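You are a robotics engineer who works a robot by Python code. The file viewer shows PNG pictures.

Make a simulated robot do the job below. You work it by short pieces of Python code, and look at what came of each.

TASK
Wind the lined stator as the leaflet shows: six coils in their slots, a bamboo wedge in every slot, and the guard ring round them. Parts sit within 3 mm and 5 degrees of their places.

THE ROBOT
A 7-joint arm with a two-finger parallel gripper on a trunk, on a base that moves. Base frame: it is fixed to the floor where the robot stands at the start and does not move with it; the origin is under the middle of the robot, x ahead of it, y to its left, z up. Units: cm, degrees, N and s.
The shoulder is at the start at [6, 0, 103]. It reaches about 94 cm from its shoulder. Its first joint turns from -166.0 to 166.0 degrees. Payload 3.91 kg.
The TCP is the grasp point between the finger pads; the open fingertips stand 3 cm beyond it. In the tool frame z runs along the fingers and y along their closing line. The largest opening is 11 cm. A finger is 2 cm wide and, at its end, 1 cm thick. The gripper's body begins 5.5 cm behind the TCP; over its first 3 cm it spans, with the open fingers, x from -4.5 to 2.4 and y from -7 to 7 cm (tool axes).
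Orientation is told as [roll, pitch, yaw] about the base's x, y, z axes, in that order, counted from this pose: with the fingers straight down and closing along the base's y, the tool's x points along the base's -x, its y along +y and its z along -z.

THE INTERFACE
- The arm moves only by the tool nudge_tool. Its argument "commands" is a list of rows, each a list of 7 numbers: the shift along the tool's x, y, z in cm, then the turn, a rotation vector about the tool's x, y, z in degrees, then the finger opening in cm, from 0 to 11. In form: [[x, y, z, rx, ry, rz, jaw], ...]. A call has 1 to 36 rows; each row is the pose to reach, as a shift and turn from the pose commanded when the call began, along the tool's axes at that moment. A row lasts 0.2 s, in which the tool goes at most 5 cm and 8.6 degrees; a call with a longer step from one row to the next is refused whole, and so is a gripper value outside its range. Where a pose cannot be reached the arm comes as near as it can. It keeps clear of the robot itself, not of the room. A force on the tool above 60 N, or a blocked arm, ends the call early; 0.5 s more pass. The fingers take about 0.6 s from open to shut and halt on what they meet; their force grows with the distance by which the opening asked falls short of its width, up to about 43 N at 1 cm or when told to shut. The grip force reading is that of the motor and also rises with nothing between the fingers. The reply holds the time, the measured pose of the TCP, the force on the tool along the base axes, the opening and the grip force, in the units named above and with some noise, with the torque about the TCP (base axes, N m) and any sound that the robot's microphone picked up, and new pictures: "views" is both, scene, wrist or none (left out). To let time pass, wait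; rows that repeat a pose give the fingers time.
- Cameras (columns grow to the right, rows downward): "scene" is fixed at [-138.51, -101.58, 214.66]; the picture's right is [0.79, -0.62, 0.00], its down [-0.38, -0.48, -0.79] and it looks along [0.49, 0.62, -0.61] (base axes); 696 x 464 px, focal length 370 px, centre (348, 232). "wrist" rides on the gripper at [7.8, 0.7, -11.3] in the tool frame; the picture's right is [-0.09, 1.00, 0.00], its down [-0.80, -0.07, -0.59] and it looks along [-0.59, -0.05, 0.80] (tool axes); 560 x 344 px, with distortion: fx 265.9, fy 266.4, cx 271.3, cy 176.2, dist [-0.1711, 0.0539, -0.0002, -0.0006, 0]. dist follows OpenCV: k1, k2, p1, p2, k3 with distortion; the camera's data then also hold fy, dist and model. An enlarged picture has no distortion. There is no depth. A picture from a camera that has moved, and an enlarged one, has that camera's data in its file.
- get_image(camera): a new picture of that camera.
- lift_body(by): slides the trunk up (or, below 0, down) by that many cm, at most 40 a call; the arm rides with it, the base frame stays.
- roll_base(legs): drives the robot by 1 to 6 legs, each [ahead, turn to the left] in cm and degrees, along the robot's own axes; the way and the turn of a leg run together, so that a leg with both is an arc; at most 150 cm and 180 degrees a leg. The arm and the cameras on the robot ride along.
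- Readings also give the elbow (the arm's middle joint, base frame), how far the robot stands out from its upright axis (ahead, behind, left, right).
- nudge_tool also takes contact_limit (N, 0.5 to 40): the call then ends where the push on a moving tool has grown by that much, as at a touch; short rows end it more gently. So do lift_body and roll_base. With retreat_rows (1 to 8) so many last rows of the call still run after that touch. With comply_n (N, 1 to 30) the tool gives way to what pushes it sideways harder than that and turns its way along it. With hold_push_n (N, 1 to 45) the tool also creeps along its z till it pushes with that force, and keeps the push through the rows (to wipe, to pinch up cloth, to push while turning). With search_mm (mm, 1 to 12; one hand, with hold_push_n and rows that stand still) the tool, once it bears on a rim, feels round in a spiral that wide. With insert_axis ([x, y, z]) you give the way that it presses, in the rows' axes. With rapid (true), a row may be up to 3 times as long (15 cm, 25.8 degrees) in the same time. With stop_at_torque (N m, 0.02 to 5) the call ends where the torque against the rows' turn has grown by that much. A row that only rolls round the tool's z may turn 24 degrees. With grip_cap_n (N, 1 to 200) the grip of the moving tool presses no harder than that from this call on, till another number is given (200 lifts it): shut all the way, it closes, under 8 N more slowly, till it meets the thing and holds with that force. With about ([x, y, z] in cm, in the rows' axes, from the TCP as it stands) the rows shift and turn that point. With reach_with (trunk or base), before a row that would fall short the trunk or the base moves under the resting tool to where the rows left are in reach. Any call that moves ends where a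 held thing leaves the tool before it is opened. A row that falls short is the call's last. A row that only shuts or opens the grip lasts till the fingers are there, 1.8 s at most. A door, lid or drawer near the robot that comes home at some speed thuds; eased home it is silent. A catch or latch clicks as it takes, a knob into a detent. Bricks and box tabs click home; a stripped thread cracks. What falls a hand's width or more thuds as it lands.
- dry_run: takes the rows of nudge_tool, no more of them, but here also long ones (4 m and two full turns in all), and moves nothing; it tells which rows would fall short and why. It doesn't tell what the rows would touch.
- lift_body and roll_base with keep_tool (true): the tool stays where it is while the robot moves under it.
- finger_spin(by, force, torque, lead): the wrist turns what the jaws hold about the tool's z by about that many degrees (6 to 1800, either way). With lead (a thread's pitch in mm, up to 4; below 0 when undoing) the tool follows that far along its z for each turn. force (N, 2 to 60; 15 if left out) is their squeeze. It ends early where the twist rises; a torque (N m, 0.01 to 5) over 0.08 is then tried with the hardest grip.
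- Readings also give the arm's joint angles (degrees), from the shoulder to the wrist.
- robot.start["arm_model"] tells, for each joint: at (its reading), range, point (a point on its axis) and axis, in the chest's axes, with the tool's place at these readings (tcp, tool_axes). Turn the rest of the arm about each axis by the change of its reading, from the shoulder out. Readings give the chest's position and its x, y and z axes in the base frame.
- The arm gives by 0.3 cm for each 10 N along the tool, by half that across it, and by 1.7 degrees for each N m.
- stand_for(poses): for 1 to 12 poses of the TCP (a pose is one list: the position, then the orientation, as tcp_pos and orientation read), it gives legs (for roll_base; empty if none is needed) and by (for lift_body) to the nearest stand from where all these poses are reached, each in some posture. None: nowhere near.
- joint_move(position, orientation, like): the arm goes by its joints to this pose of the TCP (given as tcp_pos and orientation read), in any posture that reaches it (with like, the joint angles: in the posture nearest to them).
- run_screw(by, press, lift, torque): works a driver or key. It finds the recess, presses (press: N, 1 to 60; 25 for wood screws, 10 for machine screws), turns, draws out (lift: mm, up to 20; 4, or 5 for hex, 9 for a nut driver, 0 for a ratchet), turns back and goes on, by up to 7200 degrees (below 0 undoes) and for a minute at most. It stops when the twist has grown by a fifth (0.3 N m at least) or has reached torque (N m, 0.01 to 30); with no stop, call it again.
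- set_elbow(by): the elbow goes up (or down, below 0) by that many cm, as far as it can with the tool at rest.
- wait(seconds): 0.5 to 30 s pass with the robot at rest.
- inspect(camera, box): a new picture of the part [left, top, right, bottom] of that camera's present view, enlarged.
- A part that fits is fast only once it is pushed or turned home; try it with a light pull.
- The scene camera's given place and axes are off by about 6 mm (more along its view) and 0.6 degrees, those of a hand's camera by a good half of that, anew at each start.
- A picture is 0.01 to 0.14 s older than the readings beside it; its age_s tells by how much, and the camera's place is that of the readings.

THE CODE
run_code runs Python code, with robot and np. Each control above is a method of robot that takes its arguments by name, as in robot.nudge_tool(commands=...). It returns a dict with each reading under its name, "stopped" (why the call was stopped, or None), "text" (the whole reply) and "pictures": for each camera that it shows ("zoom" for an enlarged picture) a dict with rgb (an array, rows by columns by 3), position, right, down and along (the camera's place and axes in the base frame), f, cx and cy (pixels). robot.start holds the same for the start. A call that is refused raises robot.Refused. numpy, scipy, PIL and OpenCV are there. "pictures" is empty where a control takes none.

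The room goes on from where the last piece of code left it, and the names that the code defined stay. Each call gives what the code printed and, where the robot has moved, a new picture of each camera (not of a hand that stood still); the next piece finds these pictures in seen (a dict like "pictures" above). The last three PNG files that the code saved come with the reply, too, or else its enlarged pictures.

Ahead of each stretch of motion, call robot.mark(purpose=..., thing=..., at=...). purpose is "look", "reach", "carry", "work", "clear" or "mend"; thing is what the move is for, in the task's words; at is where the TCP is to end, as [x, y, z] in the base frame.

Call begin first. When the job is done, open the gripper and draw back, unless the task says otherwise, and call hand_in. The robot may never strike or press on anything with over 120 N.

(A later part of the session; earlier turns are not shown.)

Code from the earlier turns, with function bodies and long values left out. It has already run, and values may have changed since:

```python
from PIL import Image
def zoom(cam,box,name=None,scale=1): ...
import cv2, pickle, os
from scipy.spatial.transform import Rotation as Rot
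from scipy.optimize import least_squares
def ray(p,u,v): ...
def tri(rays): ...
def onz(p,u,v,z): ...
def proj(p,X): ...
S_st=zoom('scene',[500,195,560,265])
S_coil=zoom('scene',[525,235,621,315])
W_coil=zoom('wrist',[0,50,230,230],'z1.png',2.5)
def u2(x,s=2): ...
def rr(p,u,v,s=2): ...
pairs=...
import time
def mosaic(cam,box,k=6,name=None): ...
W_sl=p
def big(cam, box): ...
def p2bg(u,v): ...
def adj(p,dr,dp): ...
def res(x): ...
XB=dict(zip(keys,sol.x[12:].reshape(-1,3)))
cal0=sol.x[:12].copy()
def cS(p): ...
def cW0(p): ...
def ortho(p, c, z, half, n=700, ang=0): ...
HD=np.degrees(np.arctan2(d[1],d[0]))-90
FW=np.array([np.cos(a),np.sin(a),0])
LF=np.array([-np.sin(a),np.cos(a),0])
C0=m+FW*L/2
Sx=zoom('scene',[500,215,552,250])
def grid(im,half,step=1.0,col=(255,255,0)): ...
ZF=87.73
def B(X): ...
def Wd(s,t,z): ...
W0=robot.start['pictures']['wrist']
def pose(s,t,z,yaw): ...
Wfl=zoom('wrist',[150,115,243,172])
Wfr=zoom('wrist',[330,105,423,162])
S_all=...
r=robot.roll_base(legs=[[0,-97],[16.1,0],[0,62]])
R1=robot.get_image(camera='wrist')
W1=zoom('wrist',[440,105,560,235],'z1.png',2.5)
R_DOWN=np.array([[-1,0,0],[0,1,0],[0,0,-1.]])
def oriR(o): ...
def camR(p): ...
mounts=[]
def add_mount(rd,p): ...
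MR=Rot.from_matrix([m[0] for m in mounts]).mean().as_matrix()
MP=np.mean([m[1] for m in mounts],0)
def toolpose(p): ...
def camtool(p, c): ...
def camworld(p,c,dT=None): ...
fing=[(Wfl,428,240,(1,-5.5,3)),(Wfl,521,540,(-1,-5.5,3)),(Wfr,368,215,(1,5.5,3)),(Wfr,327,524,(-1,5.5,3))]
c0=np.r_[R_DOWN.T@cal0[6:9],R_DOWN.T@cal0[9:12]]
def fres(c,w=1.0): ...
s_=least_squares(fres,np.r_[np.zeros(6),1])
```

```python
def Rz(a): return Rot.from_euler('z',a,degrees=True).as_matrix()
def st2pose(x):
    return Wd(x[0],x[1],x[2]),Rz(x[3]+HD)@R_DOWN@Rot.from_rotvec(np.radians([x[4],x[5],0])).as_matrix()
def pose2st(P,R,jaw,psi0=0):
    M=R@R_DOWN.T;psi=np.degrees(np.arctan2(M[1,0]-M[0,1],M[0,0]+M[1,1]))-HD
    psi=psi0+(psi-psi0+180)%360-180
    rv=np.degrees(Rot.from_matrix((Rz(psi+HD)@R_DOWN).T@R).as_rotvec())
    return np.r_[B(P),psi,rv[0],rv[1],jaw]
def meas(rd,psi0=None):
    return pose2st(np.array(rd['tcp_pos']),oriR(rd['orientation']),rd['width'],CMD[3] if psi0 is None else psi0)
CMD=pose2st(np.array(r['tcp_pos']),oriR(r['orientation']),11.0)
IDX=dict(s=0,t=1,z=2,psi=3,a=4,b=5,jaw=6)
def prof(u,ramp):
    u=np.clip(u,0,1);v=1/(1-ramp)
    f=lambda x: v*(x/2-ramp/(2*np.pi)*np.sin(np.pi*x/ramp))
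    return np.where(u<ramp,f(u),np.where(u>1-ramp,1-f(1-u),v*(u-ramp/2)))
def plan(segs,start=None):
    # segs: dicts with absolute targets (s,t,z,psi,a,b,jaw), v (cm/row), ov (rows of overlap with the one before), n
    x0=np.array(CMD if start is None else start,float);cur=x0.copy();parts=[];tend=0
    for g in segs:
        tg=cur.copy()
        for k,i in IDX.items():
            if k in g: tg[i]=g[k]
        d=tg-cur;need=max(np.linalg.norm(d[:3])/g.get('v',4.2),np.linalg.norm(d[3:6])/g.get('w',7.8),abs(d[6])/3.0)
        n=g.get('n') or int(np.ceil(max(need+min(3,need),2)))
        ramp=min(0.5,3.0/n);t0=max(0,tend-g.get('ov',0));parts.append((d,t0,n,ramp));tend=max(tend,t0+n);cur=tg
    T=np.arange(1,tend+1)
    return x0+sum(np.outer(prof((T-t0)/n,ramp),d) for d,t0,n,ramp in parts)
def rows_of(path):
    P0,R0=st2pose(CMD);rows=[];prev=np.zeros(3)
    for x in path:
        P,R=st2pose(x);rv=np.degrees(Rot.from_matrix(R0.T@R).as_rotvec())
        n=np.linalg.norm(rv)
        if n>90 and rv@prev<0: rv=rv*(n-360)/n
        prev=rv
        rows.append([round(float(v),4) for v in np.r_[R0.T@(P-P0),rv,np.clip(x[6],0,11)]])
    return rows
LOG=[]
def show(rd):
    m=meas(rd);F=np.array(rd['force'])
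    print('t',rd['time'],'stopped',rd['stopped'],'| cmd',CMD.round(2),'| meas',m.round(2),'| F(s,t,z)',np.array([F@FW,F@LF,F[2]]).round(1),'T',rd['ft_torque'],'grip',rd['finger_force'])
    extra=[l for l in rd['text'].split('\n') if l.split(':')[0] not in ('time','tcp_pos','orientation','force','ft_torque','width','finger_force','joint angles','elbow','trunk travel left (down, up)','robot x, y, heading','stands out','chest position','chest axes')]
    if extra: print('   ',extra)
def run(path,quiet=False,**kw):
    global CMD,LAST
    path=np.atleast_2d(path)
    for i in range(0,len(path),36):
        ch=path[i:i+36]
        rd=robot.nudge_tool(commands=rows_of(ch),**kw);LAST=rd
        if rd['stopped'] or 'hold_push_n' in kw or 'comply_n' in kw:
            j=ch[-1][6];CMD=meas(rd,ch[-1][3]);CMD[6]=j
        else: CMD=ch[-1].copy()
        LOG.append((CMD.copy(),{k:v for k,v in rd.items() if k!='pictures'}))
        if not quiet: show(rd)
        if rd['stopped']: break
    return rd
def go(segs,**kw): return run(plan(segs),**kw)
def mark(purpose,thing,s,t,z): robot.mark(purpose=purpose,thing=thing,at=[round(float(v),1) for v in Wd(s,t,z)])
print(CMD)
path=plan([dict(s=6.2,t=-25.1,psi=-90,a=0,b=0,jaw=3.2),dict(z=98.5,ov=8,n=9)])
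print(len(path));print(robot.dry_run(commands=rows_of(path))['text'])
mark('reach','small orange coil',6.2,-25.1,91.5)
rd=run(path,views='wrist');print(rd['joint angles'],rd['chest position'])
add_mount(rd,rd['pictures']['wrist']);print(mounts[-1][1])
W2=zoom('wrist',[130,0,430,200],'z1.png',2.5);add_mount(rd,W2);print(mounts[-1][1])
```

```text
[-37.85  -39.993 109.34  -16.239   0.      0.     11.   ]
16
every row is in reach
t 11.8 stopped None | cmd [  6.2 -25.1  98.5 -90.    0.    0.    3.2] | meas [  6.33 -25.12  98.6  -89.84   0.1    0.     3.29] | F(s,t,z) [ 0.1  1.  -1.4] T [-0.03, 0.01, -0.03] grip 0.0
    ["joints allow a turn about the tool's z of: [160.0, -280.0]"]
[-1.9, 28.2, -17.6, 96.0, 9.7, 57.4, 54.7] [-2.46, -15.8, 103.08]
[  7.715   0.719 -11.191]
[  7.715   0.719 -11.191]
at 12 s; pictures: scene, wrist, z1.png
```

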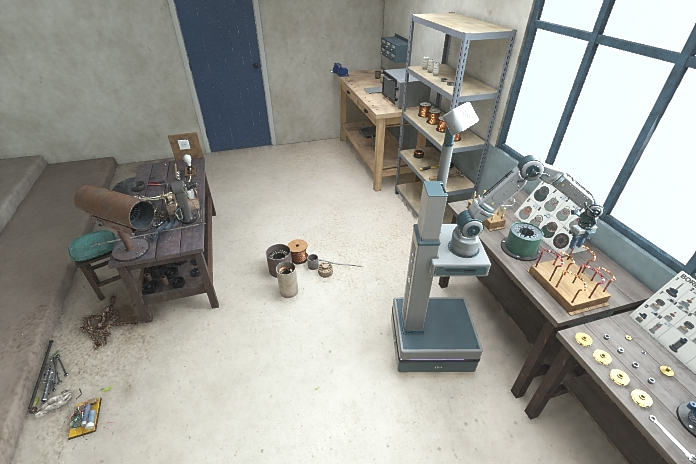

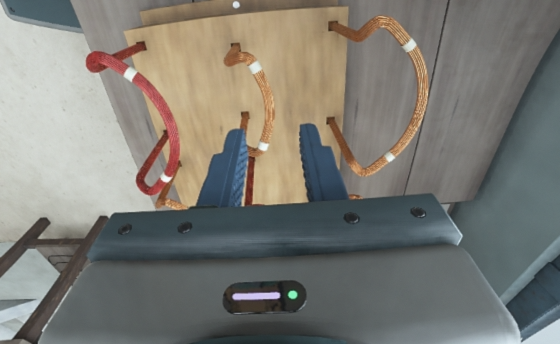

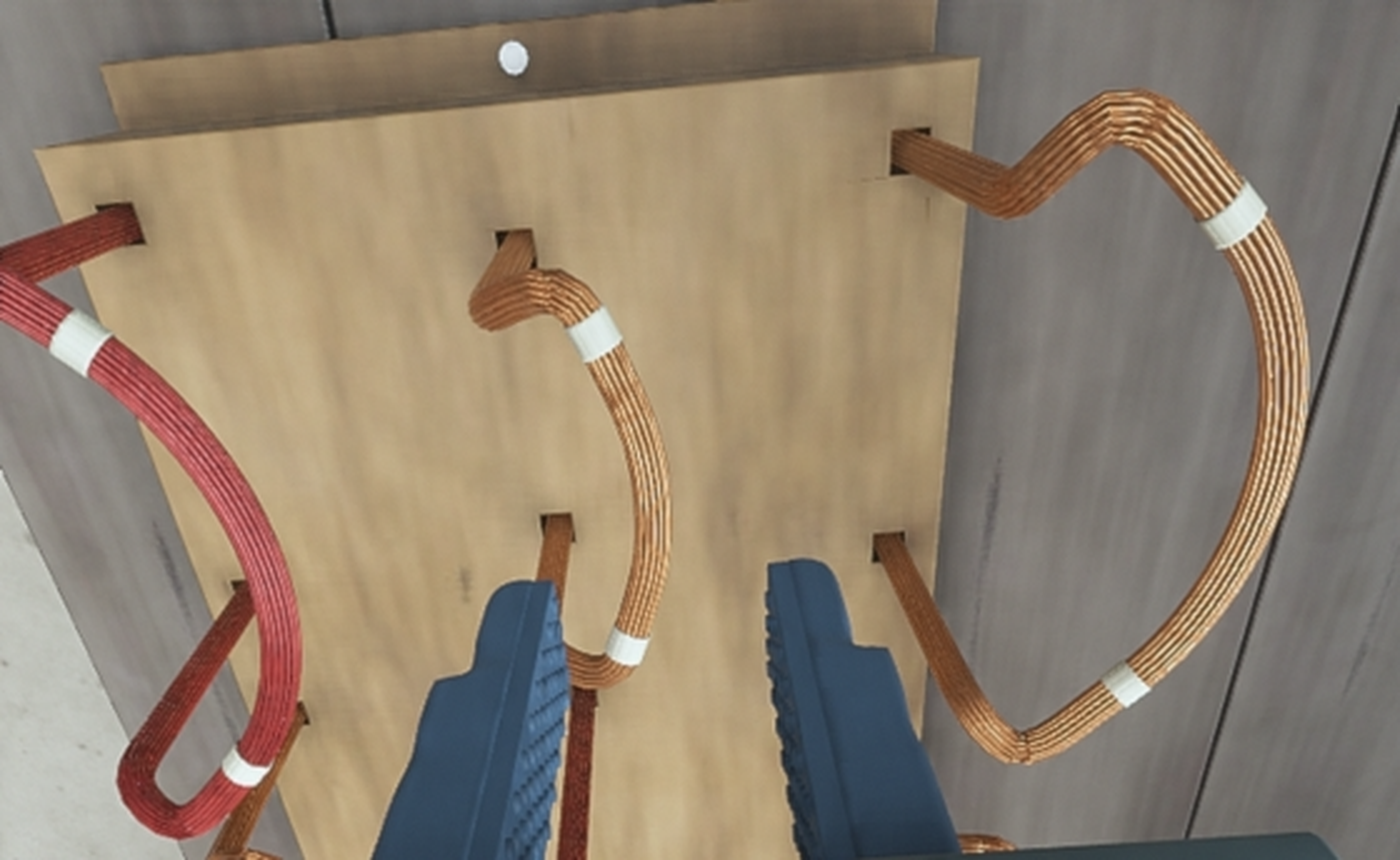

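```python
W2a=zoom('wrist',[115,0,265,92],'z1.png',2.5)
W2b=zoom('wrist',[300,0,440,86],'z2.png',2.5)
W2c=zoom('wrist',[215,75,355,161],'z3.png',2.5)
W2d=zoom('wrist',[70,40,200,215]);W2e=zoom('wrist',[320,10,440,185]);W2f=zoom('wrist',[210,35,290,165])
S2=zoom('scene',[515,205,631,282.33])
print(W2a['f'],W2b['f'],W2c['f'],W2['f'])
```

```text
805.2 841.7 1013.2 406.1
at 12 s; pictures: z1.png, z2.png, z3.png
```

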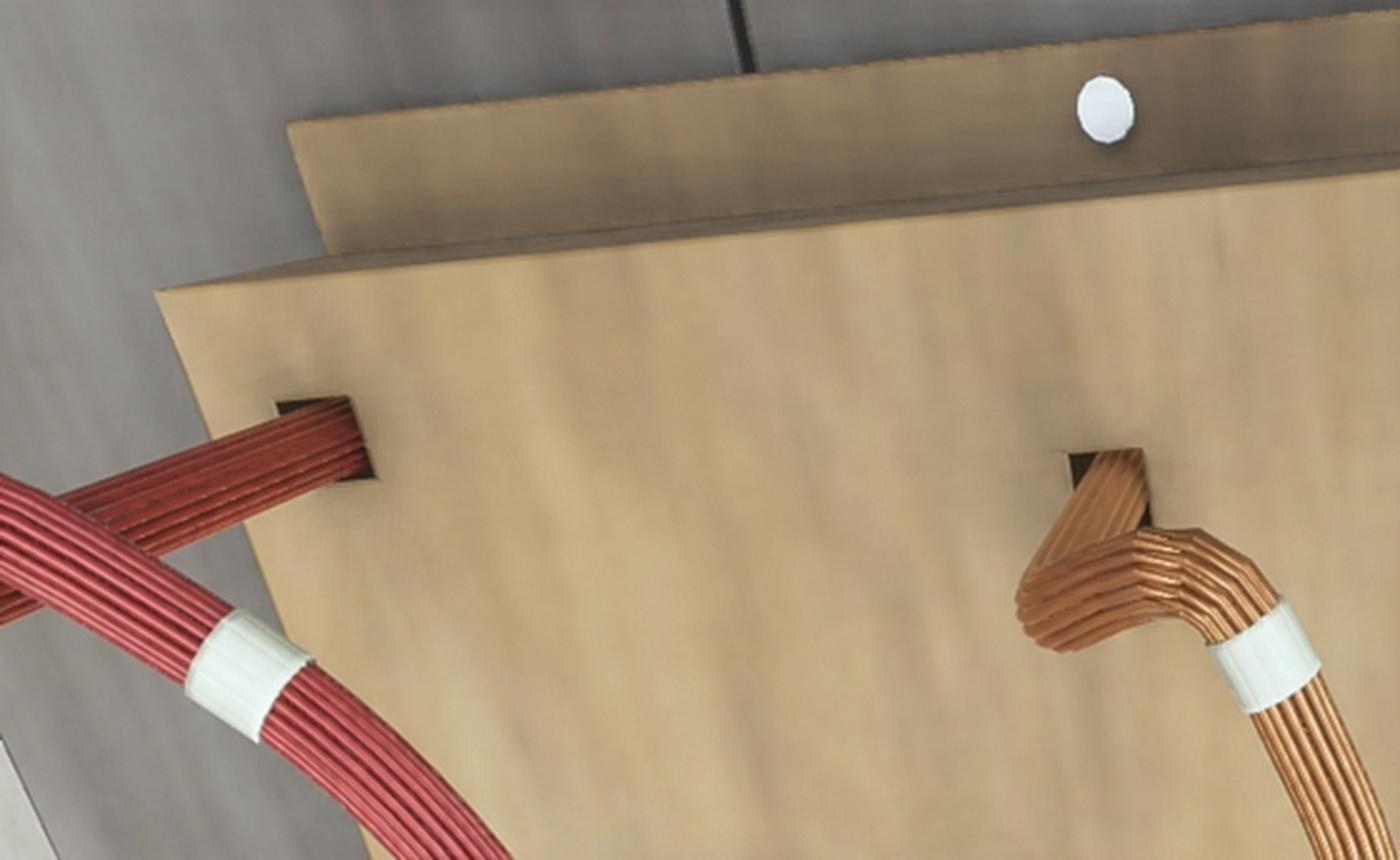

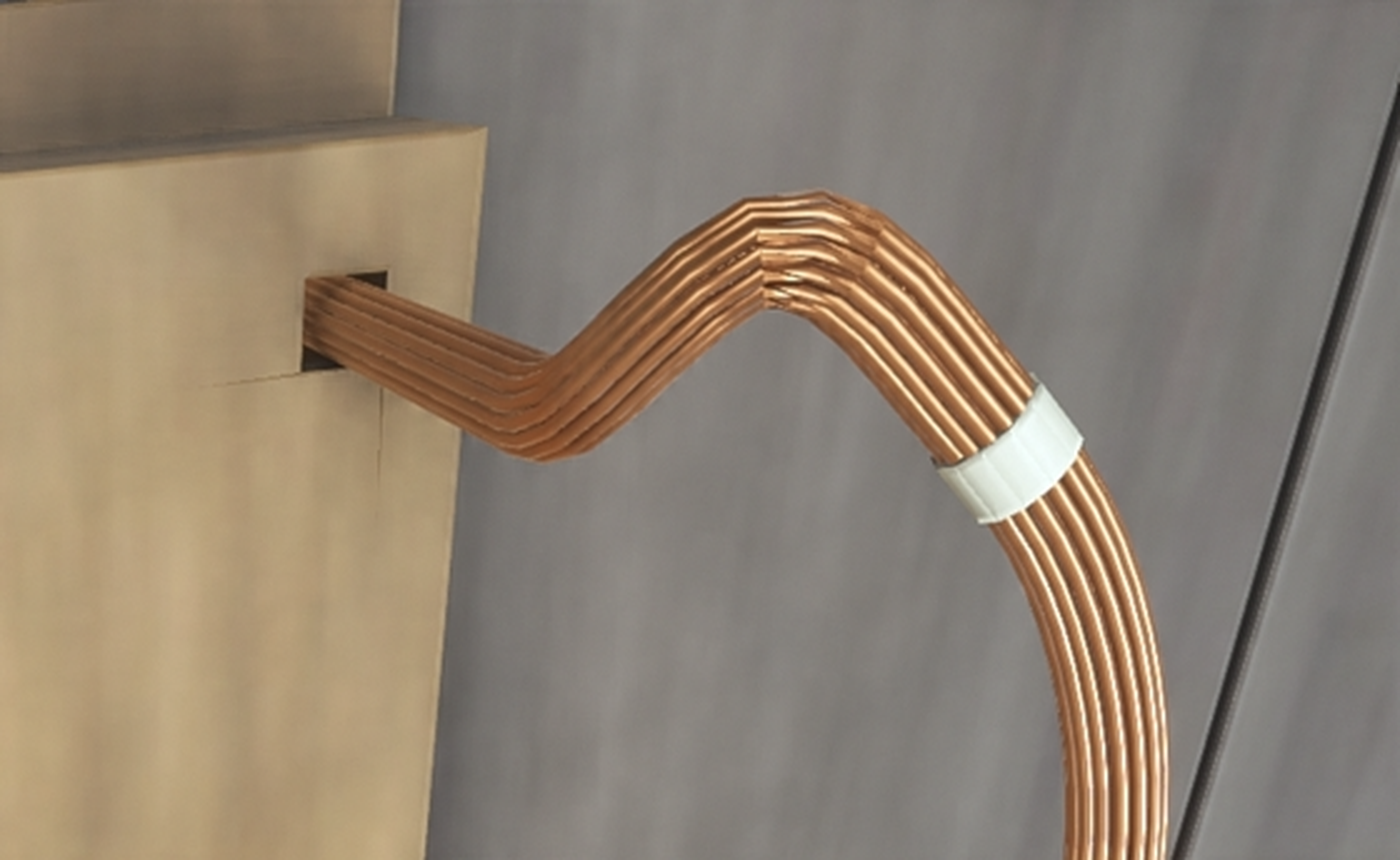

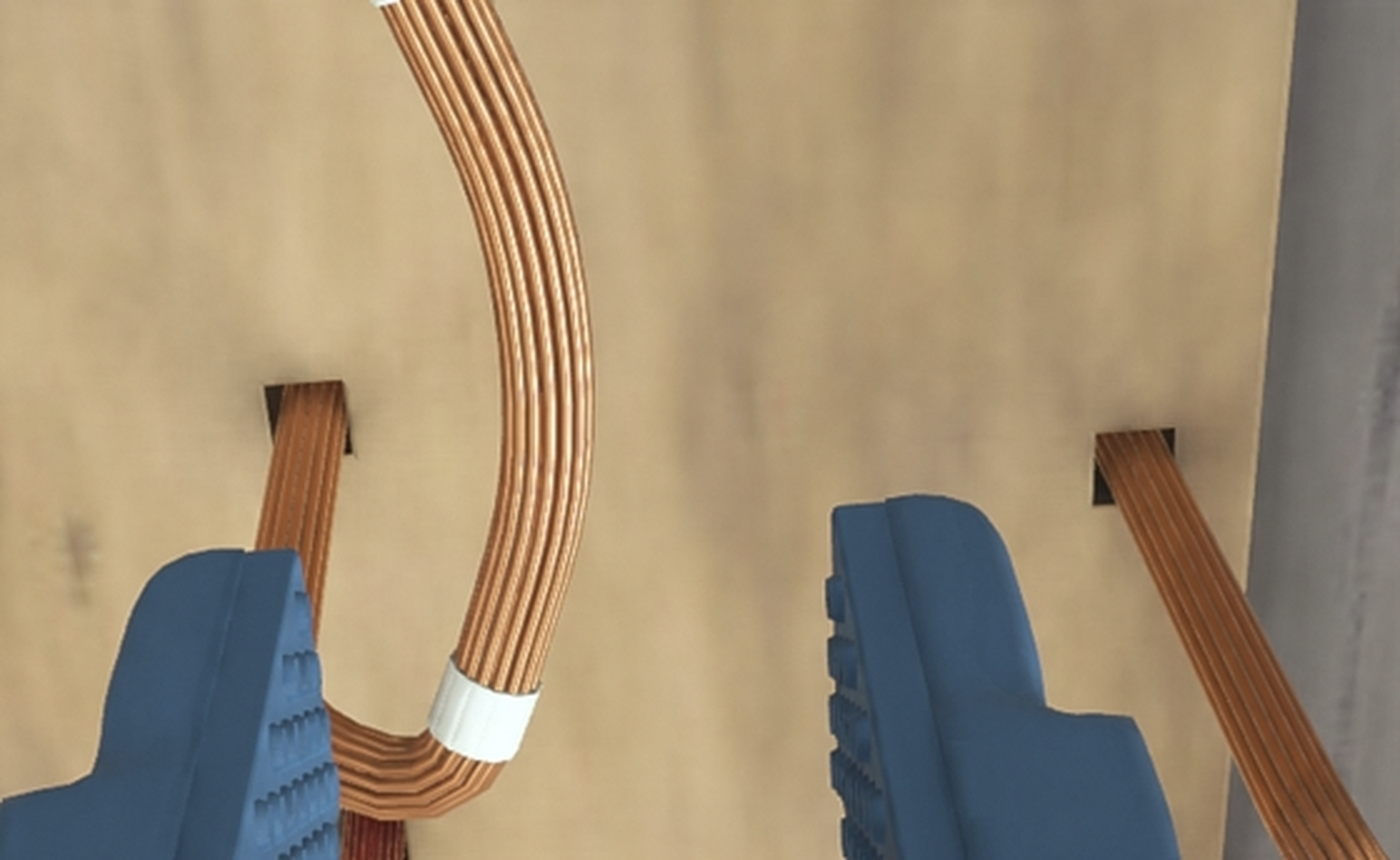

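```python
from scipy.ndimage import map_coordinates, gaussian_filter
def gray(p):
    if '_g' not in p: p['_g']=p['rgb'].astype(np.float32).mean(2)
    return p['_g']
# stator model: samples (slot, kind, r, y, normal(r,y))
def stator_samples(G):
    r0,r1,hw,lw,rl,rb=G;out=[]
    for k in range(12):
        th=np.radians(15+30*k);er=np.array([np.cos(th),np.sin(th)]);et=np.array([-er[1],er[0]])
        for sg in(-1,1):
            for y in(0.27,0.37,0.47): out.append((k,0,r0*er+sg*y*et,er))
            for f in(0.3,0.5,0.7): out.append((k,0,(r0+f*(r1-r0))*er+sg*hw*et,-sg*et))
            for r_ in(4.95,5.2,5.45,5.7): out.append((k,1,r_*er+sg*lw*et,et))
        for y in(-0.25,0,0.25): out.append((k,1,rl*er+y*et,er))
        th=np.radians(30*k);er=np.array([np.cos(th),np.sin(th)]);et=np.array([-er[1],er[0]])
        for y in(-0.6,-0.2,0.2,0.6): out.append((k,0,rb*er+y*et,-er))
    return np.array([o[0] for o in out]),np.array([o[1] for o in out]),np.array([o[2] for o in out]),np.array([o[3] for o in out])
G0=np.array([4.25,4.75,0.6,0.47,5.9,3.91])
def st3(xy,ST):
    a=np.radians(ST[3]);return np.c_[ST[0]+xy[:,0]*np.cos(a)-xy[:,1]*np.sin(a),ST[1]+xy[:,0]*np.sin(a)+xy[:,1]*np.cos(a),np.full(len(xy),ST[2])]
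def find_edges(q,ST,G,rng=0.15):
    K,kind,xy,nn=stator_samples(G);g=gray(q);H,Wd_=g.shape
    ts=np.arange(-rng-0.06,rng+0.0601,0.005);obs=[]
    rgb=q['rgb'].astype(np.float32)
    for i in range(len(K)):
        tn=np.array([-nn[i][1],nn[i][0]]);pr=0
        uv0=proj(q,st3(xy[i]+ts[:,None]*nn[i],ST))
        if uv0.min()<2 or uv0[:,0].max()>Wd_-3 or uv0[:,1].max()>H-3: continue
        for o in(-0.04,0,0.04):
            uv=proj(q,st3(xy[i]+ts[:,None]*nn[i]+o*tn,ST));pr=pr+map_coordinates(g,[uv[:,1],uv[:,0]],order=1)/3
        ppc=np.linalg.norm(uv0[-1]-uv0[0])/(ts[-1]-ts[0]);sg=max(0.7/ppc/0.005,2)
        if kind[i]==0: sc=-gaussian_filter(pr,sg,order=1,mode='nearest')*sg*2.5
        else: sc=-gaussian_filter(pr,max(sg,4),order=2,mode='nearest')*max(sg,4)**2*4
        m=np.abs(ts)<=rng;j=np.argmax(np.where(m,sc,-1e9))
        if sc[j]<45 or abs(ts[j])>=rng-0.004: continue
        jb=max(0,j-14) if kind[i]==0 else j
        col=rgb[int(uv0[jb,1]),int(uv0[jb,0])]
        if col.mean()<110 or col[0]>col[2]+22: continue
        t2=proj(q,st3(np.array([xy[i]-0.05*tn,xy[i]+0.05*tn]),ST));d=t2[1]-t2[0];n2=np.array([-d[1],d[0]])/np.linalg.norm(d)
        obs.append((i,*uv0[j],*n2))
    return np.array(obs)
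def edge_res(q,ST,xy,obs):
    uv=proj(q,st3(xy[obs[:,0].astype(int)],ST));return ((uv-obs[:,1:3])*obs[:,3:5]).sum(1)
OBS=[]  # (view, picture, name, u, v, sigma)
def ob(view,p,name,u,v,s,sig=0.7): OBS.append((view,p,name,u2(u,s),u2(v,s),sig))
for k,(a_,b_) in pairs.items():
    sg=1.5 if k[0]=='t' else 0.7
    ob('S',a_[0],k,a_[1],a_[2],a_[3],sg);ob('W0',b_[0],k,b_[1],b_[2],b_[3],sg)
for k,u,v in [('h8',472,346),('h11',805,436),('h12',633,282),('t4',421,189),('t7',700,308),('t8',582,208),('t11',948,258),('t12',783,124)]: ob('S',S_coil,k,u,v,2,1.5 if k[0]=='t' else 0.8)
ob('S',S_st,'b3',816,753,2);ob('W0',W_coil,'screw',1156,502,2.5);ob('W0',Wfl,'screw',765,454,2,1.5)
for k,u,v in [('b1',738,300),('b2',1236,162),('b3',703,598),('c_f1',410,333),('c_c2',436,431)]: ob('W1',W1,k,u,v,2.5,1.0)
for p_,k,u,v in [(W2a,'c_f1',287,123),(W2a,'c_c2',155,291),(W2a,'screw',1106,108),(W2a,'h4',327,440),(W2a,'h8',1110,492),(W2b,'h12',344,321),(W2c,'h7',308.5,420),(W2c,'h11',1134,467),(W2a,'t4',250,677),(W2a,'t8',1266,654),(W2b,'t12',1010,456),(W2c,'t7',485,712),(W2,'t11',1127,684),(W2,'t3',245,768)]: ob('W2',p_,k,u,v,2.5,3 if k[0]=='t' else 0.8)
FING=[(Wfl,428,240,2,(1,-1,11.0)),(Wfl,521,540,2,(-1,-1,11.0)),(Wfr,368,215,2,(1,1,11.0)),(Wfr,327,524,2,(-1,1,11.0)),(W2c,296,549,2.5,(1,-1,3.25)),(W2c,833,506,2.5,(1,1,3.25))]
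ST=np.array([C0[0],C0[1],ZF,HD]);G=G0.copy();CW=s_.x[:6].copy();CS=cal0[:6].copy()
EDG=[('S',Sx,find_edges(cS(Sx),ST,G)),('W0',W_sl,find_edges(cW0(W_sl),ST,G)),('W1',W1,find_edges(cW0(W1),ST,G,0.2))]
print([len(e[2]) for e in EDG])
GROUPS=[['b1','b2','b3'],['c_c1','c_c2','c_c3','h1','h2','h3','h4','h5','h6','h7','h8','h9','h10','h11','h12'],['w1','w2','w3','w4','w7','w8']]
PT={k:v.copy() for k,v in XB.items()};DT={}
def bundle(verbose=True):
    global ST,G,CW,CS,FP
    names=sorted({o[2] for o in OBS});views=sorted({o[0] for o in OBS}|{e[0] for e in EDG}-{'S'});views=[v for v in views if v!='S']
    for n in names:
        if n not in PT: PT[n]=tri([ray(cS(o[1]) if o[0]=='S' else camworld(o[1],CW),o[3],o[4]) for o in OBS if o[2]==n])[0]
    x0=np.r_[CW,CS,ST,G,0.97,0.07,3.0,np.concatenate([DT.get(v,np.zeros(6)) for v in views]),np.concatenate([PT[n] for n in names])]
    nv=len(views);ni={n:i for i,n in enumerate(names)}
    def f(x):
        cw,cs,st,g,fp=x[:6],x[6:12],x[12:16],x[16:22],x[22:25];dt=dict(zip(views,x[25:25+6*nv].reshape(-1,6)));X=x[25+6*nv:].reshape(-1,3)
        cache={}
        def cam(v,p):
            if id(p) not in cache: cache[id(p)]=adj(p,cs[:3],cs[3:]) if v=='S' else camworld(p,cw,dt[v])
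            return cache[id(p)]
        r=[cw/0.35,cs/0.6,(g-G0)/0.1,(fp-[0.97,0.07,3.0])/[0.05,0.04,0.1]]+[d/[0.06,0.06,0.06,0.06,0.06,0.04] for d in dt.values()]
        for v,p,n,u,w,sg in OBS: r.append((proj(cam(v,p),X[ni[n]])[0]-[u,w])/sg)
        xy=stator_samples(g)[2]
        for v,p,o in EDG:
            e=edge_res(cam(v,p),st,xy,o)/(1.0*max(1,p['f']/1000 if v!='S' else 1));r.append(np.sign(e)*np.sqrt(np.log1p(e*e*4)/4))
        for grp in GROUPS:
            z=X[[ni[k] for k in grp],2];r.append((z-z.mean())/0.02)
        for p,u,w,s,(a,b,wd) in FING: r.append((proj(camtool(p,cw),[a*fp[0],b*(wd/2+fp[1]),fp[2]])[0]-[u2(u,s),u2(w,s)])/(2.0*p['f']/1000))
        return np.concatenate(r)
    so=least_squares(f,x0,method='lm');x=so.x
    CW,CS,ST,G,FP=x[:6],x[6:12],x[12:16],x[16:22],x[22:25]
    DT.update(zip(views,x[25:25+6*nv].reshape(-1,6)));PT.update(zip(names,x[25+6*nv:].reshape(-1,3)))
    sd=np.sqrt(np.diag(np.linalg.inv(so.jac.T@so.jac)))
    if verbose:
        print('cost',so.cost,'n',len(so.fun));print('CW',CW,sd[:6]);print('CS',CS);print('ST',ST,sd[12:16]);print('G',G,'FP',FP)
        for v in views: print(v,DT[v])
        print('finger res',so.fun[-2*len(FING):])
def cS(p): return adj(p,CS[:3],CS[3:])
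t0=time.time();bundle();print(time.time()-t0)
for k in sorted(PT): print(k,B(PT[k]),end='; ')
```

```text
[227, 176, 218]
cost 55.29592150183097 n 872
CW [ 0.207  0.377 -0.178  0.283  0.044 -0.549] [0.066 0.087 0.089 0.05  0.027 0.115]
CS [-0.148 -0.013  0.409 -0.134  0.502  0.139]
ST [ 39.924 -32.859  88.014 -21.019] [0.076 0.063 0.14  0.11 ]
G [4.263 4.75  0.602 0.47  5.926 3.915] FP [0.972 0.063 3.049]
W0 [ 0.028  0.003  0.024  0.045  0.029 -0.007]
W1 [-0.011  0.021 -0.039 -0.021 -0.047 -0.012]
W2 [-0.     0.013  0.016 -0.023  0.013  0.019]
finger res [-0.566  0.051 -0.277  0.27   0.393 -0.08   0.522 -0.451  0.954 -0.322 -0.642  0.15 ]
54.20026659965515
b1 [-7.138 -7.26  77.448]; b2 [-7.082  6.499 77.45 ]; b3 [ 6.629 -7.217 77.449]; c_c1 [ -8.762 -47.352  81.271]; c_c2 [ -8.715 -18.394  81.27 ]; c_c3 [ 14.205 -47.442  81.273]; c_f1 [ -8.731 -16.807  76.131]; h1 [ -7.217 -45.628  81.277]; h10 [ 12.849 -36.619  81.277]; h11 [ 12.835 -30.677  81.277]; h12 [ 12.852 -20.199  81.282]; h2 [ -7.205 -35.206  81.276]; h3 [ -7.201 -30.61   81.278]; h4 [ -7.203 -20.17   81.28 ]; h5 [  2.784 -45.659  81.277]; h6 [  2.819 -35.229  81.281]; h7 [  2.811 -29.273  81.279]; h8 [  2.793 -21.599  81.277]; h9 [ 12.83  -44.279  81.277]; screw [  2.828 -17.579  76.48 ]; t1 [ -3.46  -45.174  90.464]; t10 [ 15.056 -37.054  89.468]; t11 [ 16.56  -30.157  90.484]; t12 [ 16.665 -20.673  90.4  ]; t2 [ -3.414 -35.659  90.452]; t3 [ -3.609 -29.91   91.79 ]; t4 [ -3.541 -20.85   91.65 ]; t5 [  6.387 -44.9    91.808]; t6 [  6.447 -35.951  91.807]; t7 [  5.215 -28.884  89.378]; t8 [  5.24  -21.917  89.219]; t9 [ 15.063 -43.868  89.479]; w1 [-5.61  43.365 88.902]; w2 [-5.6   39.166 88.901]; w3 [-5.609 34.972 88.902]; w4 [-5.61  30.728 88.901]; w7 [ 1.443 43.373 88.902]; w8 [ 1.486 39.142 88.902]; wc [-7.563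 45.39  81.106];
at 12 s; pictures: none, as the robot has not moved
```

```python
def recentre():
    global C0,HD,FW,LF,ZF,CMD
    P,R=st2pose(CMD);j=CMD[6];ps=CMD[3]
    C0=ST[:3].copy();HD=ST[3];ZF=ST[2];a=np.radians(HD);FW=np.array([np.cos(a),np.sin(a),0]);LF=np.array([-np.sin(a),np.cos(a),0])
    CMD=pose2st(P,R,j,ps)
recentre();print(CMD)
for k in sorted(PT): print(k,B(PT[k]).round(2),end='; ')
def cW(p,view=None): return camworld(p,CW,DT.get(view))
print()
P,R=toolpose(W2);print('tool from picture',pose2st(P+DT['W2'][3:],R,0,-90))
q=cW(W2c,'W2')
for u,v in [(264,386),(343,380),(353,454)]: print(B(onz(q,u2(u,2.5),u2(v,2.5),81.28)))
ims=[]
for p_,c,z in [(W2f,(3,-24.9),89.4),(W2e,(15,-24.9),90.45),(W2d,(-5,-24.9),91.8)]:
    ims.append(grid(ortho(cW(p_,'W2'),Wd(c[0],c[1],0),z,8,800,HD),8)[100:600])
Image.fromarray(np.vstack(ims)).save('z1.png')
ims=[]
for c,z in [((3,-24.9),89.4),((15,-24.9),90.45),((-5,-24.9),91.8)]:
    ims.append(grid(ortho(cS(S_all['coil']),Wd(c[0],c[1],0),z,8,800,HD),8)[100:600])
Image.fromarray(np.vstack(ims)).save('z2.png')
```

```text
[  6.409 -24.739  98.5   -89.942   0.      0.      3.2  ]
b1 [-6.95 -6.91 77.45]; b2 [-6.9   6.85 77.45]; b3 [ 6.82 -6.86 77.45]; c_c1 [ -8.53 -47.01  81.27]; c_c2 [ -8.51 -18.05  81.27]; c_c3 [ 14.44 -47.07  81.27]; c_f1 [ -8.53 -16.46  76.13]; h1 [ -6.99 -45.28  81.28]; h10 [ 13.07 -36.25  81.28]; h11 [ 13.05 -30.31  81.28]; h12 [ 13.06 -19.83  81.28]; h2 [ -6.99 -34.86  81.28]; h3 [ -6.99 -30.26  81.28]; h4 [ -7.   -19.82  81.28]; h5 [  3.01 -45.3   81.28]; h6 [  3.04 -34.87  81.28]; h7 [  3.02 -28.92  81.28]; h8 [  3.   -21.24  81.28]; h9 [ 13.06 -43.91  81.28]; screw [  3.03 -17.22  76.48]; t1 [ -3.23 -44.82  90.46]; t10 [ 15.28 -36.68  89.47]; t11 [ 16.77 -29.79  90.48]; t12 [ 16.87 -20.3   90.4 ]; t2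 [ -3.19 -35.31  90.45]; t3 [ -3.4  -29.56  91.79]; t4 [ -3.34 -20.5   91.65]; t5 [  6.62 -44.54  91.81]; t6 [  6.67 -35.59  91.81]; t7 [  5.43 -28.52  89.38]; t8 [  5.45 -21.56  89.22]; t9 [ 15.29 -43.5   89.48]; w1 [-5.47 43.71 88.9 ]; w2 [-5.46 39.52 88.9 ]; w3 [-5.46 35.32 88.9 ]; w4 [-5.46 31.08 88.9 ]; w7 [ 1.58 43.73 88.9 ]; w8 [ 1.63 39.5  88.9 ]; wc [-7.43 45.74 81.11]; 
tool from picture [  6.636 -24.759  98.605 -89.823   0.173   0.075   0.   ]
[  2.537 -28.428  81.28 ]
[  3.499 -28.428  81.28 ]
[  3.496 -29.384  81.28 ]
at 12 s; pictures: z1.png, z2.png
```

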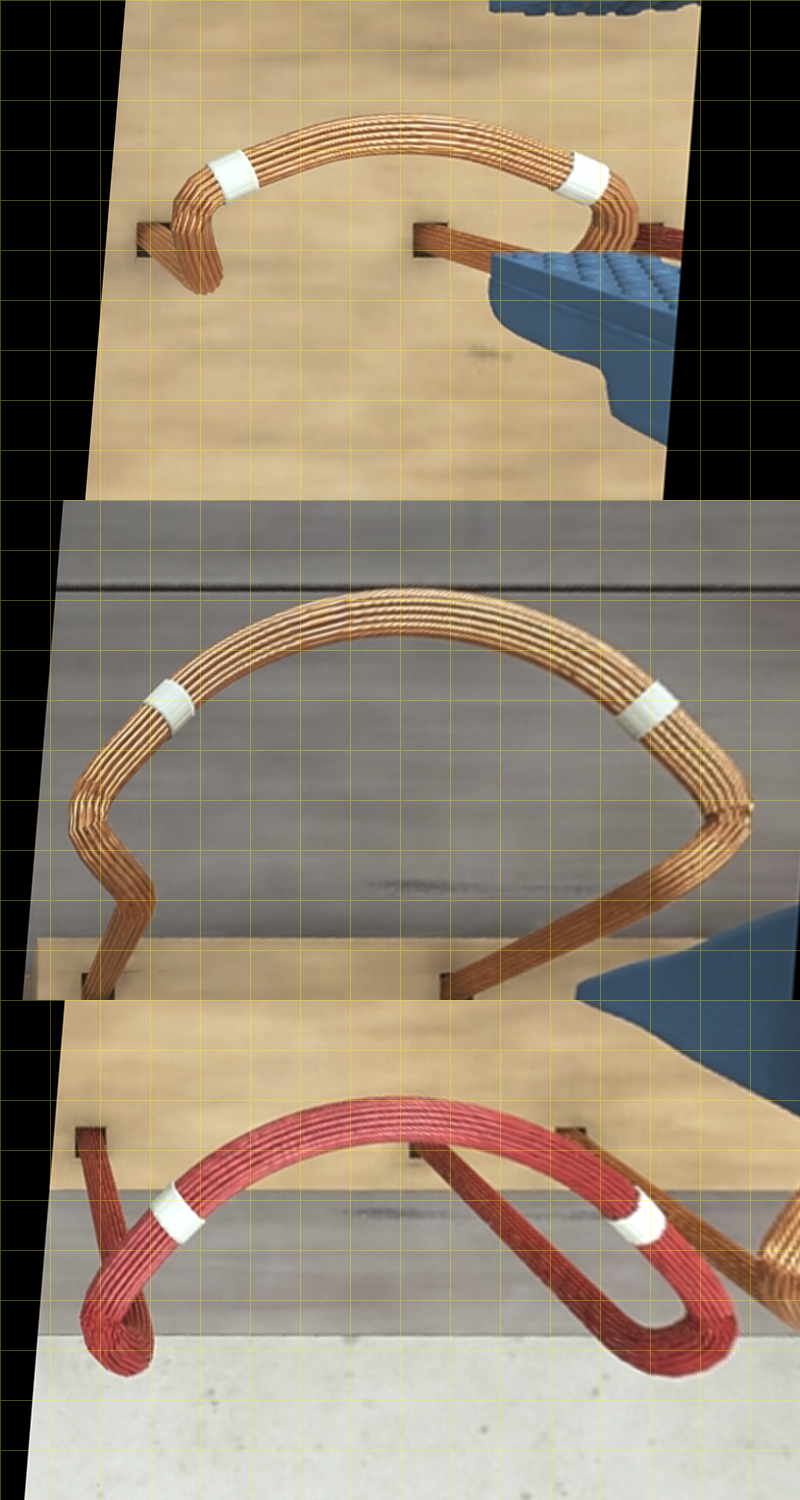

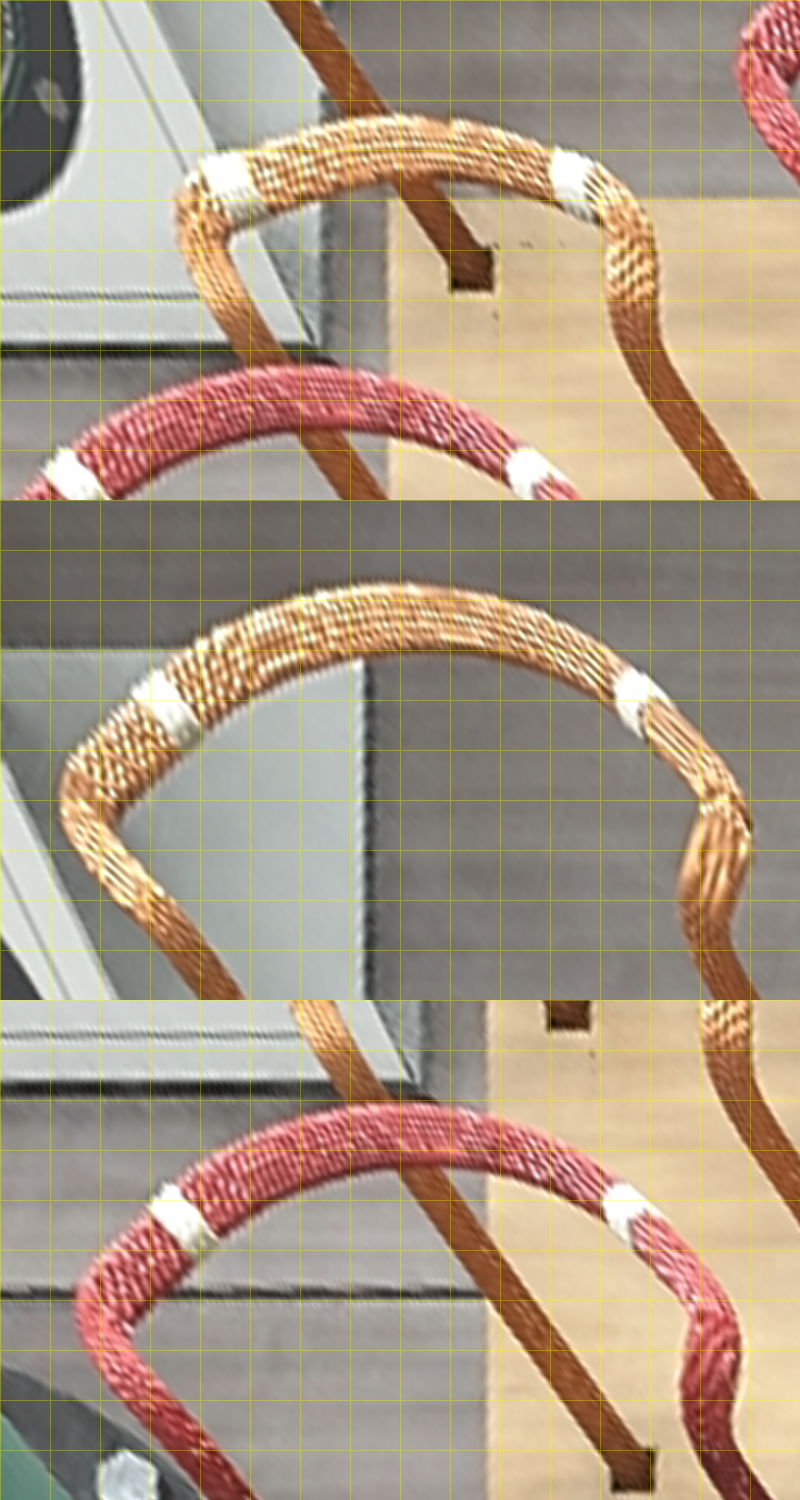

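```python
def legplane(q,e1,e2,s=2.5):
    ns=[]
    for e in(e1,e2):
        d=[ray(q,u2(u,s),u2(v,s))[1] for u,v in e];n=np.cross(*d);ns.append(n/np.linalg.norm(n))
    if ns[0]@ns[1]<0: ns[1]=-ns[1]
    n=ns[0]+ns[1];n/=np.linalg.norm(n);return q['position'],n,np.arccos(ns[0]@ns[1])/2
for nm,p_,e1,e2 in [('h7',W2c,[(284,390),(257,545)],[(344,390),(328,545)]),('h11',W2c,[(1098,452),(1278,855)],[(1163,435),(1384,855)]),('h12',W2b,[(350,277),(545,353)],[(303,341),(505,449)]),('h4',W2a,[(318,401),(60,494)],[(360,472),(160,553)])]:
    o,n,h=legplane(cW(p_,'W2'),e1,e2)
    dist=np.linalg.norm((PT[nm]-o)[:2])
    print(nm,'n(s,t,z)',np.array([n@FW,n@LF,n[2]]),'lean if along s',np.degrees(-n[2]/(n@FW)),'offset at hole',(o-PT[nm])@n/(n@FW),'dia',2*np.sin(h)*dist)
```

```text
h7 n(s,t,z) [-0.964  0.265  0.03 ] lean if along s 1.7715143200077133 offset at hole 0.004239888654158716 dia 1.0180440861108584
h11 n(s,t,z) [-0.9   -0.435  0.021] lean if along s 1.3460100983933663 offset at hole 0.08781973539651135 dia 1.0084122392321992
h12 n(s,t,z) [-0.426 -0.905  0.01 ] lean if along s 1.3680619555042506 offset at hole 0.056488713620714545 dia 0.6819065434873153
h4 n(s,t,z) [-0.216  0.976  0.003] lean if along s 0.6948519718220676 offset at hole 0.08444555618374647 dia 0.5485265944725334
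at 12 s; pictures: none, as the robot has not moved
```

```python
def pic_state(p,view=None):
    P,R=toolpose(p)
    if view in DT: P=P+DT[view][3:];R=Rot.from_rotvec(np.radians(DT[view][:3])).as_matrix()@R
    return pose2st(P,R,CMD[6],CMD[3])
m=meas(LAST);e=pic_state(W2,'W2');print(m,e)
CMD[:6]=(0.35*m+0.65*e)[:6]
mark('reach','small orange coil',6.08,-25.08,91.65)
path=plan([dict(s=6.08,t=-25.08,psi=-90,a=0,b=0,n=4),dict(z=91.65,n=7,ov=4),dict(jaw=0,n=5)])
path=np.vstack([path,path[-1:]])
rd=run(path,views='wrist');add_mount(rd,rd['pictures']['wrist']);print(mounts[-1][1],pic_state(rd['pictures']['wrist']))
W3=zoom('wrist',[170,0,380,210],'z1.png',2.5)
S3=zoom('scene',[535,225,615,290],'z2.png',2)
```

```text
[  6.543 -24.762  98.6   -89.781   0.1    -0.      3.29 ] [  6.636 -24.759  98.605 -89.808   0.186   0.07    3.2  ]
t 15.4 stopped None | cmd [  6.08 -25.08  91.65 -90.     0.     0.     0.  ] | meas [  6.05 -24.88  91.56 -90.28  -0.3    0.     0.87] | F(s,t,z) [ 0.6 -0.3  0.1] T [-0.01, -0.04, -0.01] grip 42.7
    ['mean force: [-0.01, 0.04, -0.03]', "joints allow a turn about the tool's z of: [160.0, -280.0]"]
[  7.714   0.658 -11.327] [  6.106 -24.917  91.709 -90.248  -0.161  -0.119   0.   ]
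at 15 s; pictures: scene, wrist, z1.png, z2.png
```

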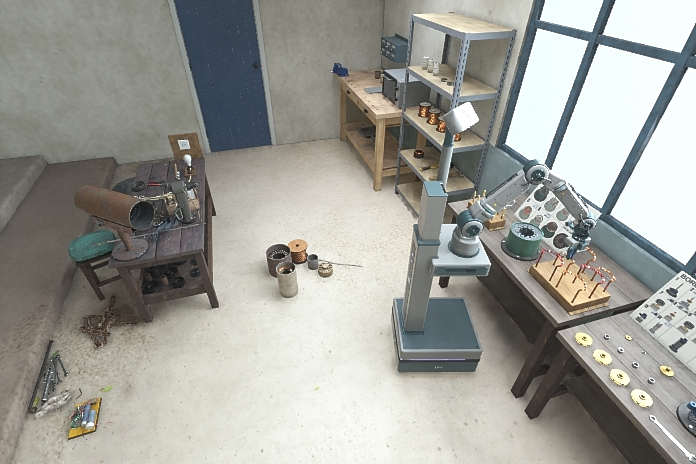

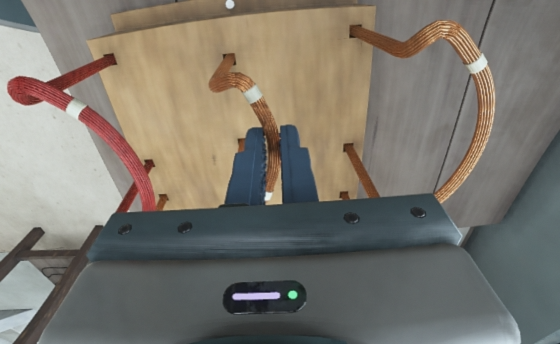

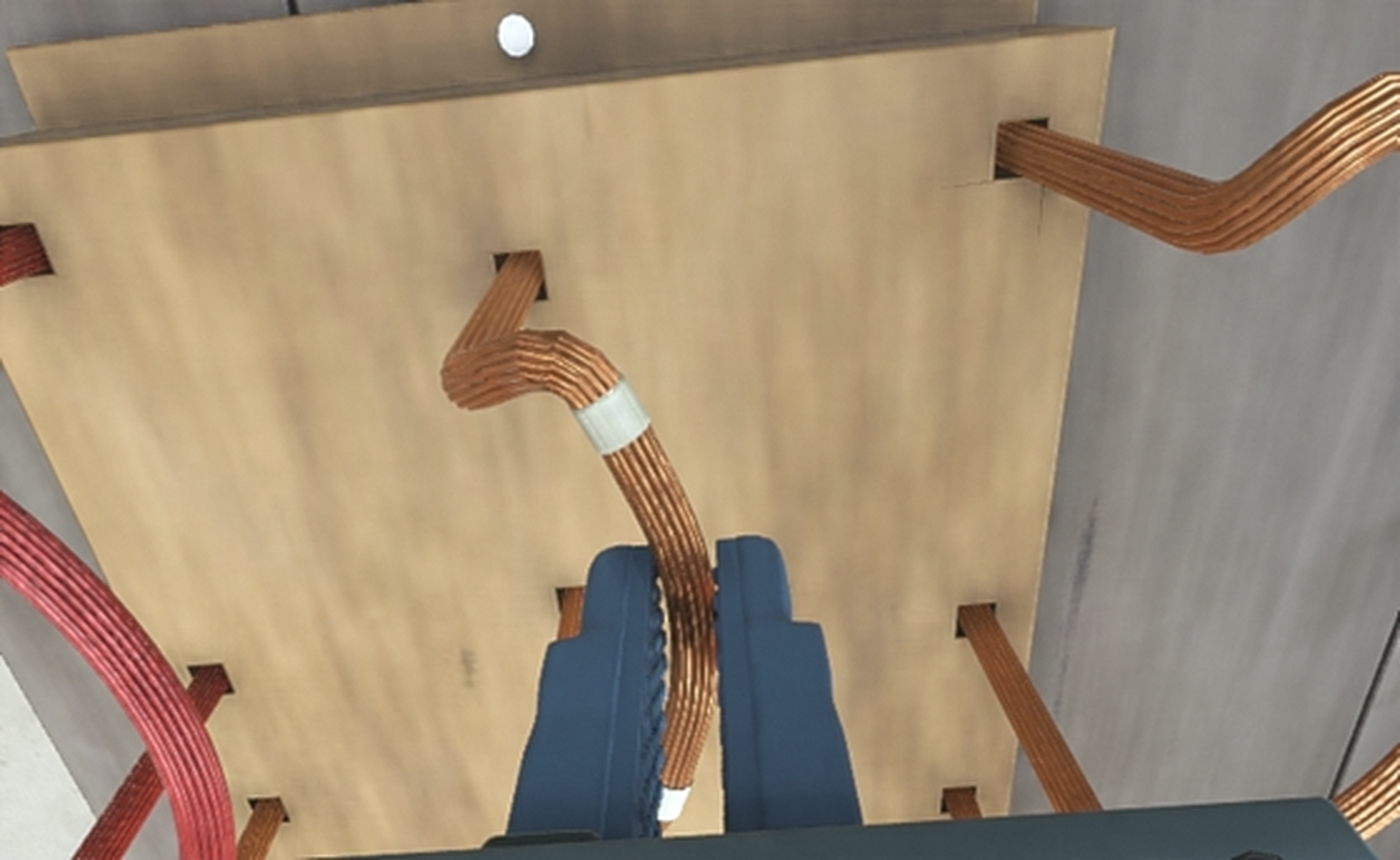

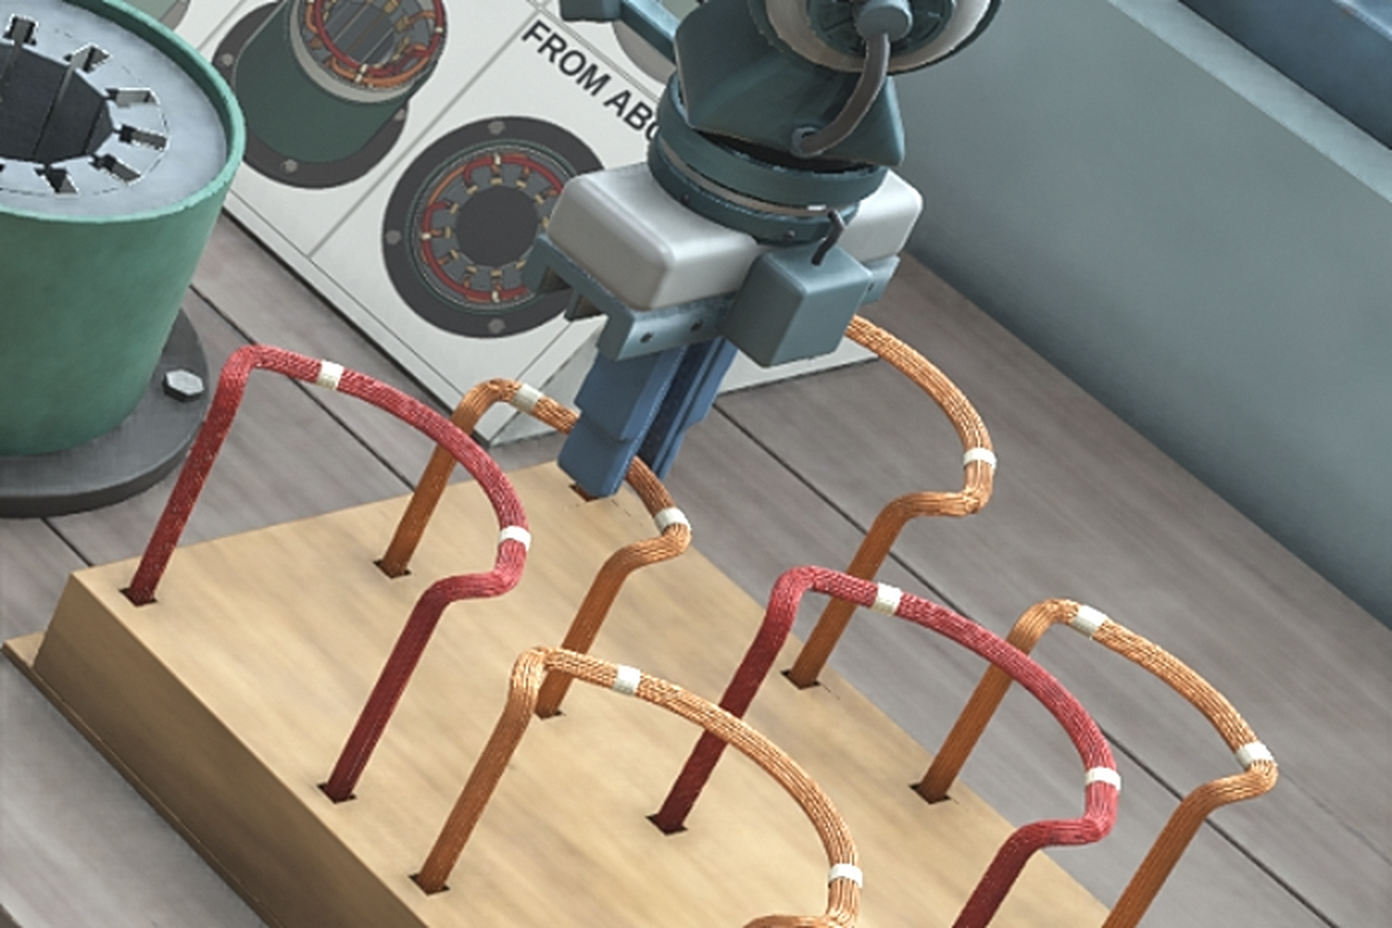

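```python
for k,u,v in [('c_f1',8,50),('screw',516,35),('h8',520.5,276.5),('h12',1021,148.5),('h3',211,679.5),('h11',976,620.5),('h2',268,810.5),('h10',958,799.5)]: ob('W3',W3,k,u,v,2.5,0.8)
ob('W3',W3,'c_c4',1114,28,2.5);ob('W2',W2b,'c_c4',487,127,2.5)
mark('carry','small orange coil (left)',0,6.9,105.3)
path=plan([dict(z=98,v=1.6,n=7),dict(z=108.5,n=7,ov=3),dict(s=0,t=6.9,psi=0,ov=3),dict(z=105.3,n=6,ov=6)])
print(len(path))
rd=run(path,views='wrist');add_mount(rd,rd['pictures']['wrist']);print(mounts[-1][1],pic_state(rd['pictures']['wrist']))
W4=zoom('wrist',[130,10,330,160],'z1.png',2.5)
S4=zoom('scene',[490,185,570,255],'z2.png',2)
```

```text
23
t 20.4 stopped None | cmd [  0.    6.9 105.3   0.    0.    0.    0. ] | meas [ -0.05   7.01 105.33  -0.28   0.2   -0.     0.87] | F(s,t,z) [ 0.3  0.6 -1.6] T [-0.03, -0.03, 0.05] grip 43.3
    ["joints allow a turn about the tool's z of: [160.0, -190.0]"]
[  7.854   0.698 -11.203] [ -0.21    7.129 105.311  -0.304   0.169   0.185   0.   ]
at 20 s; pictures: scene, wrist, z1.png, z2.png
```

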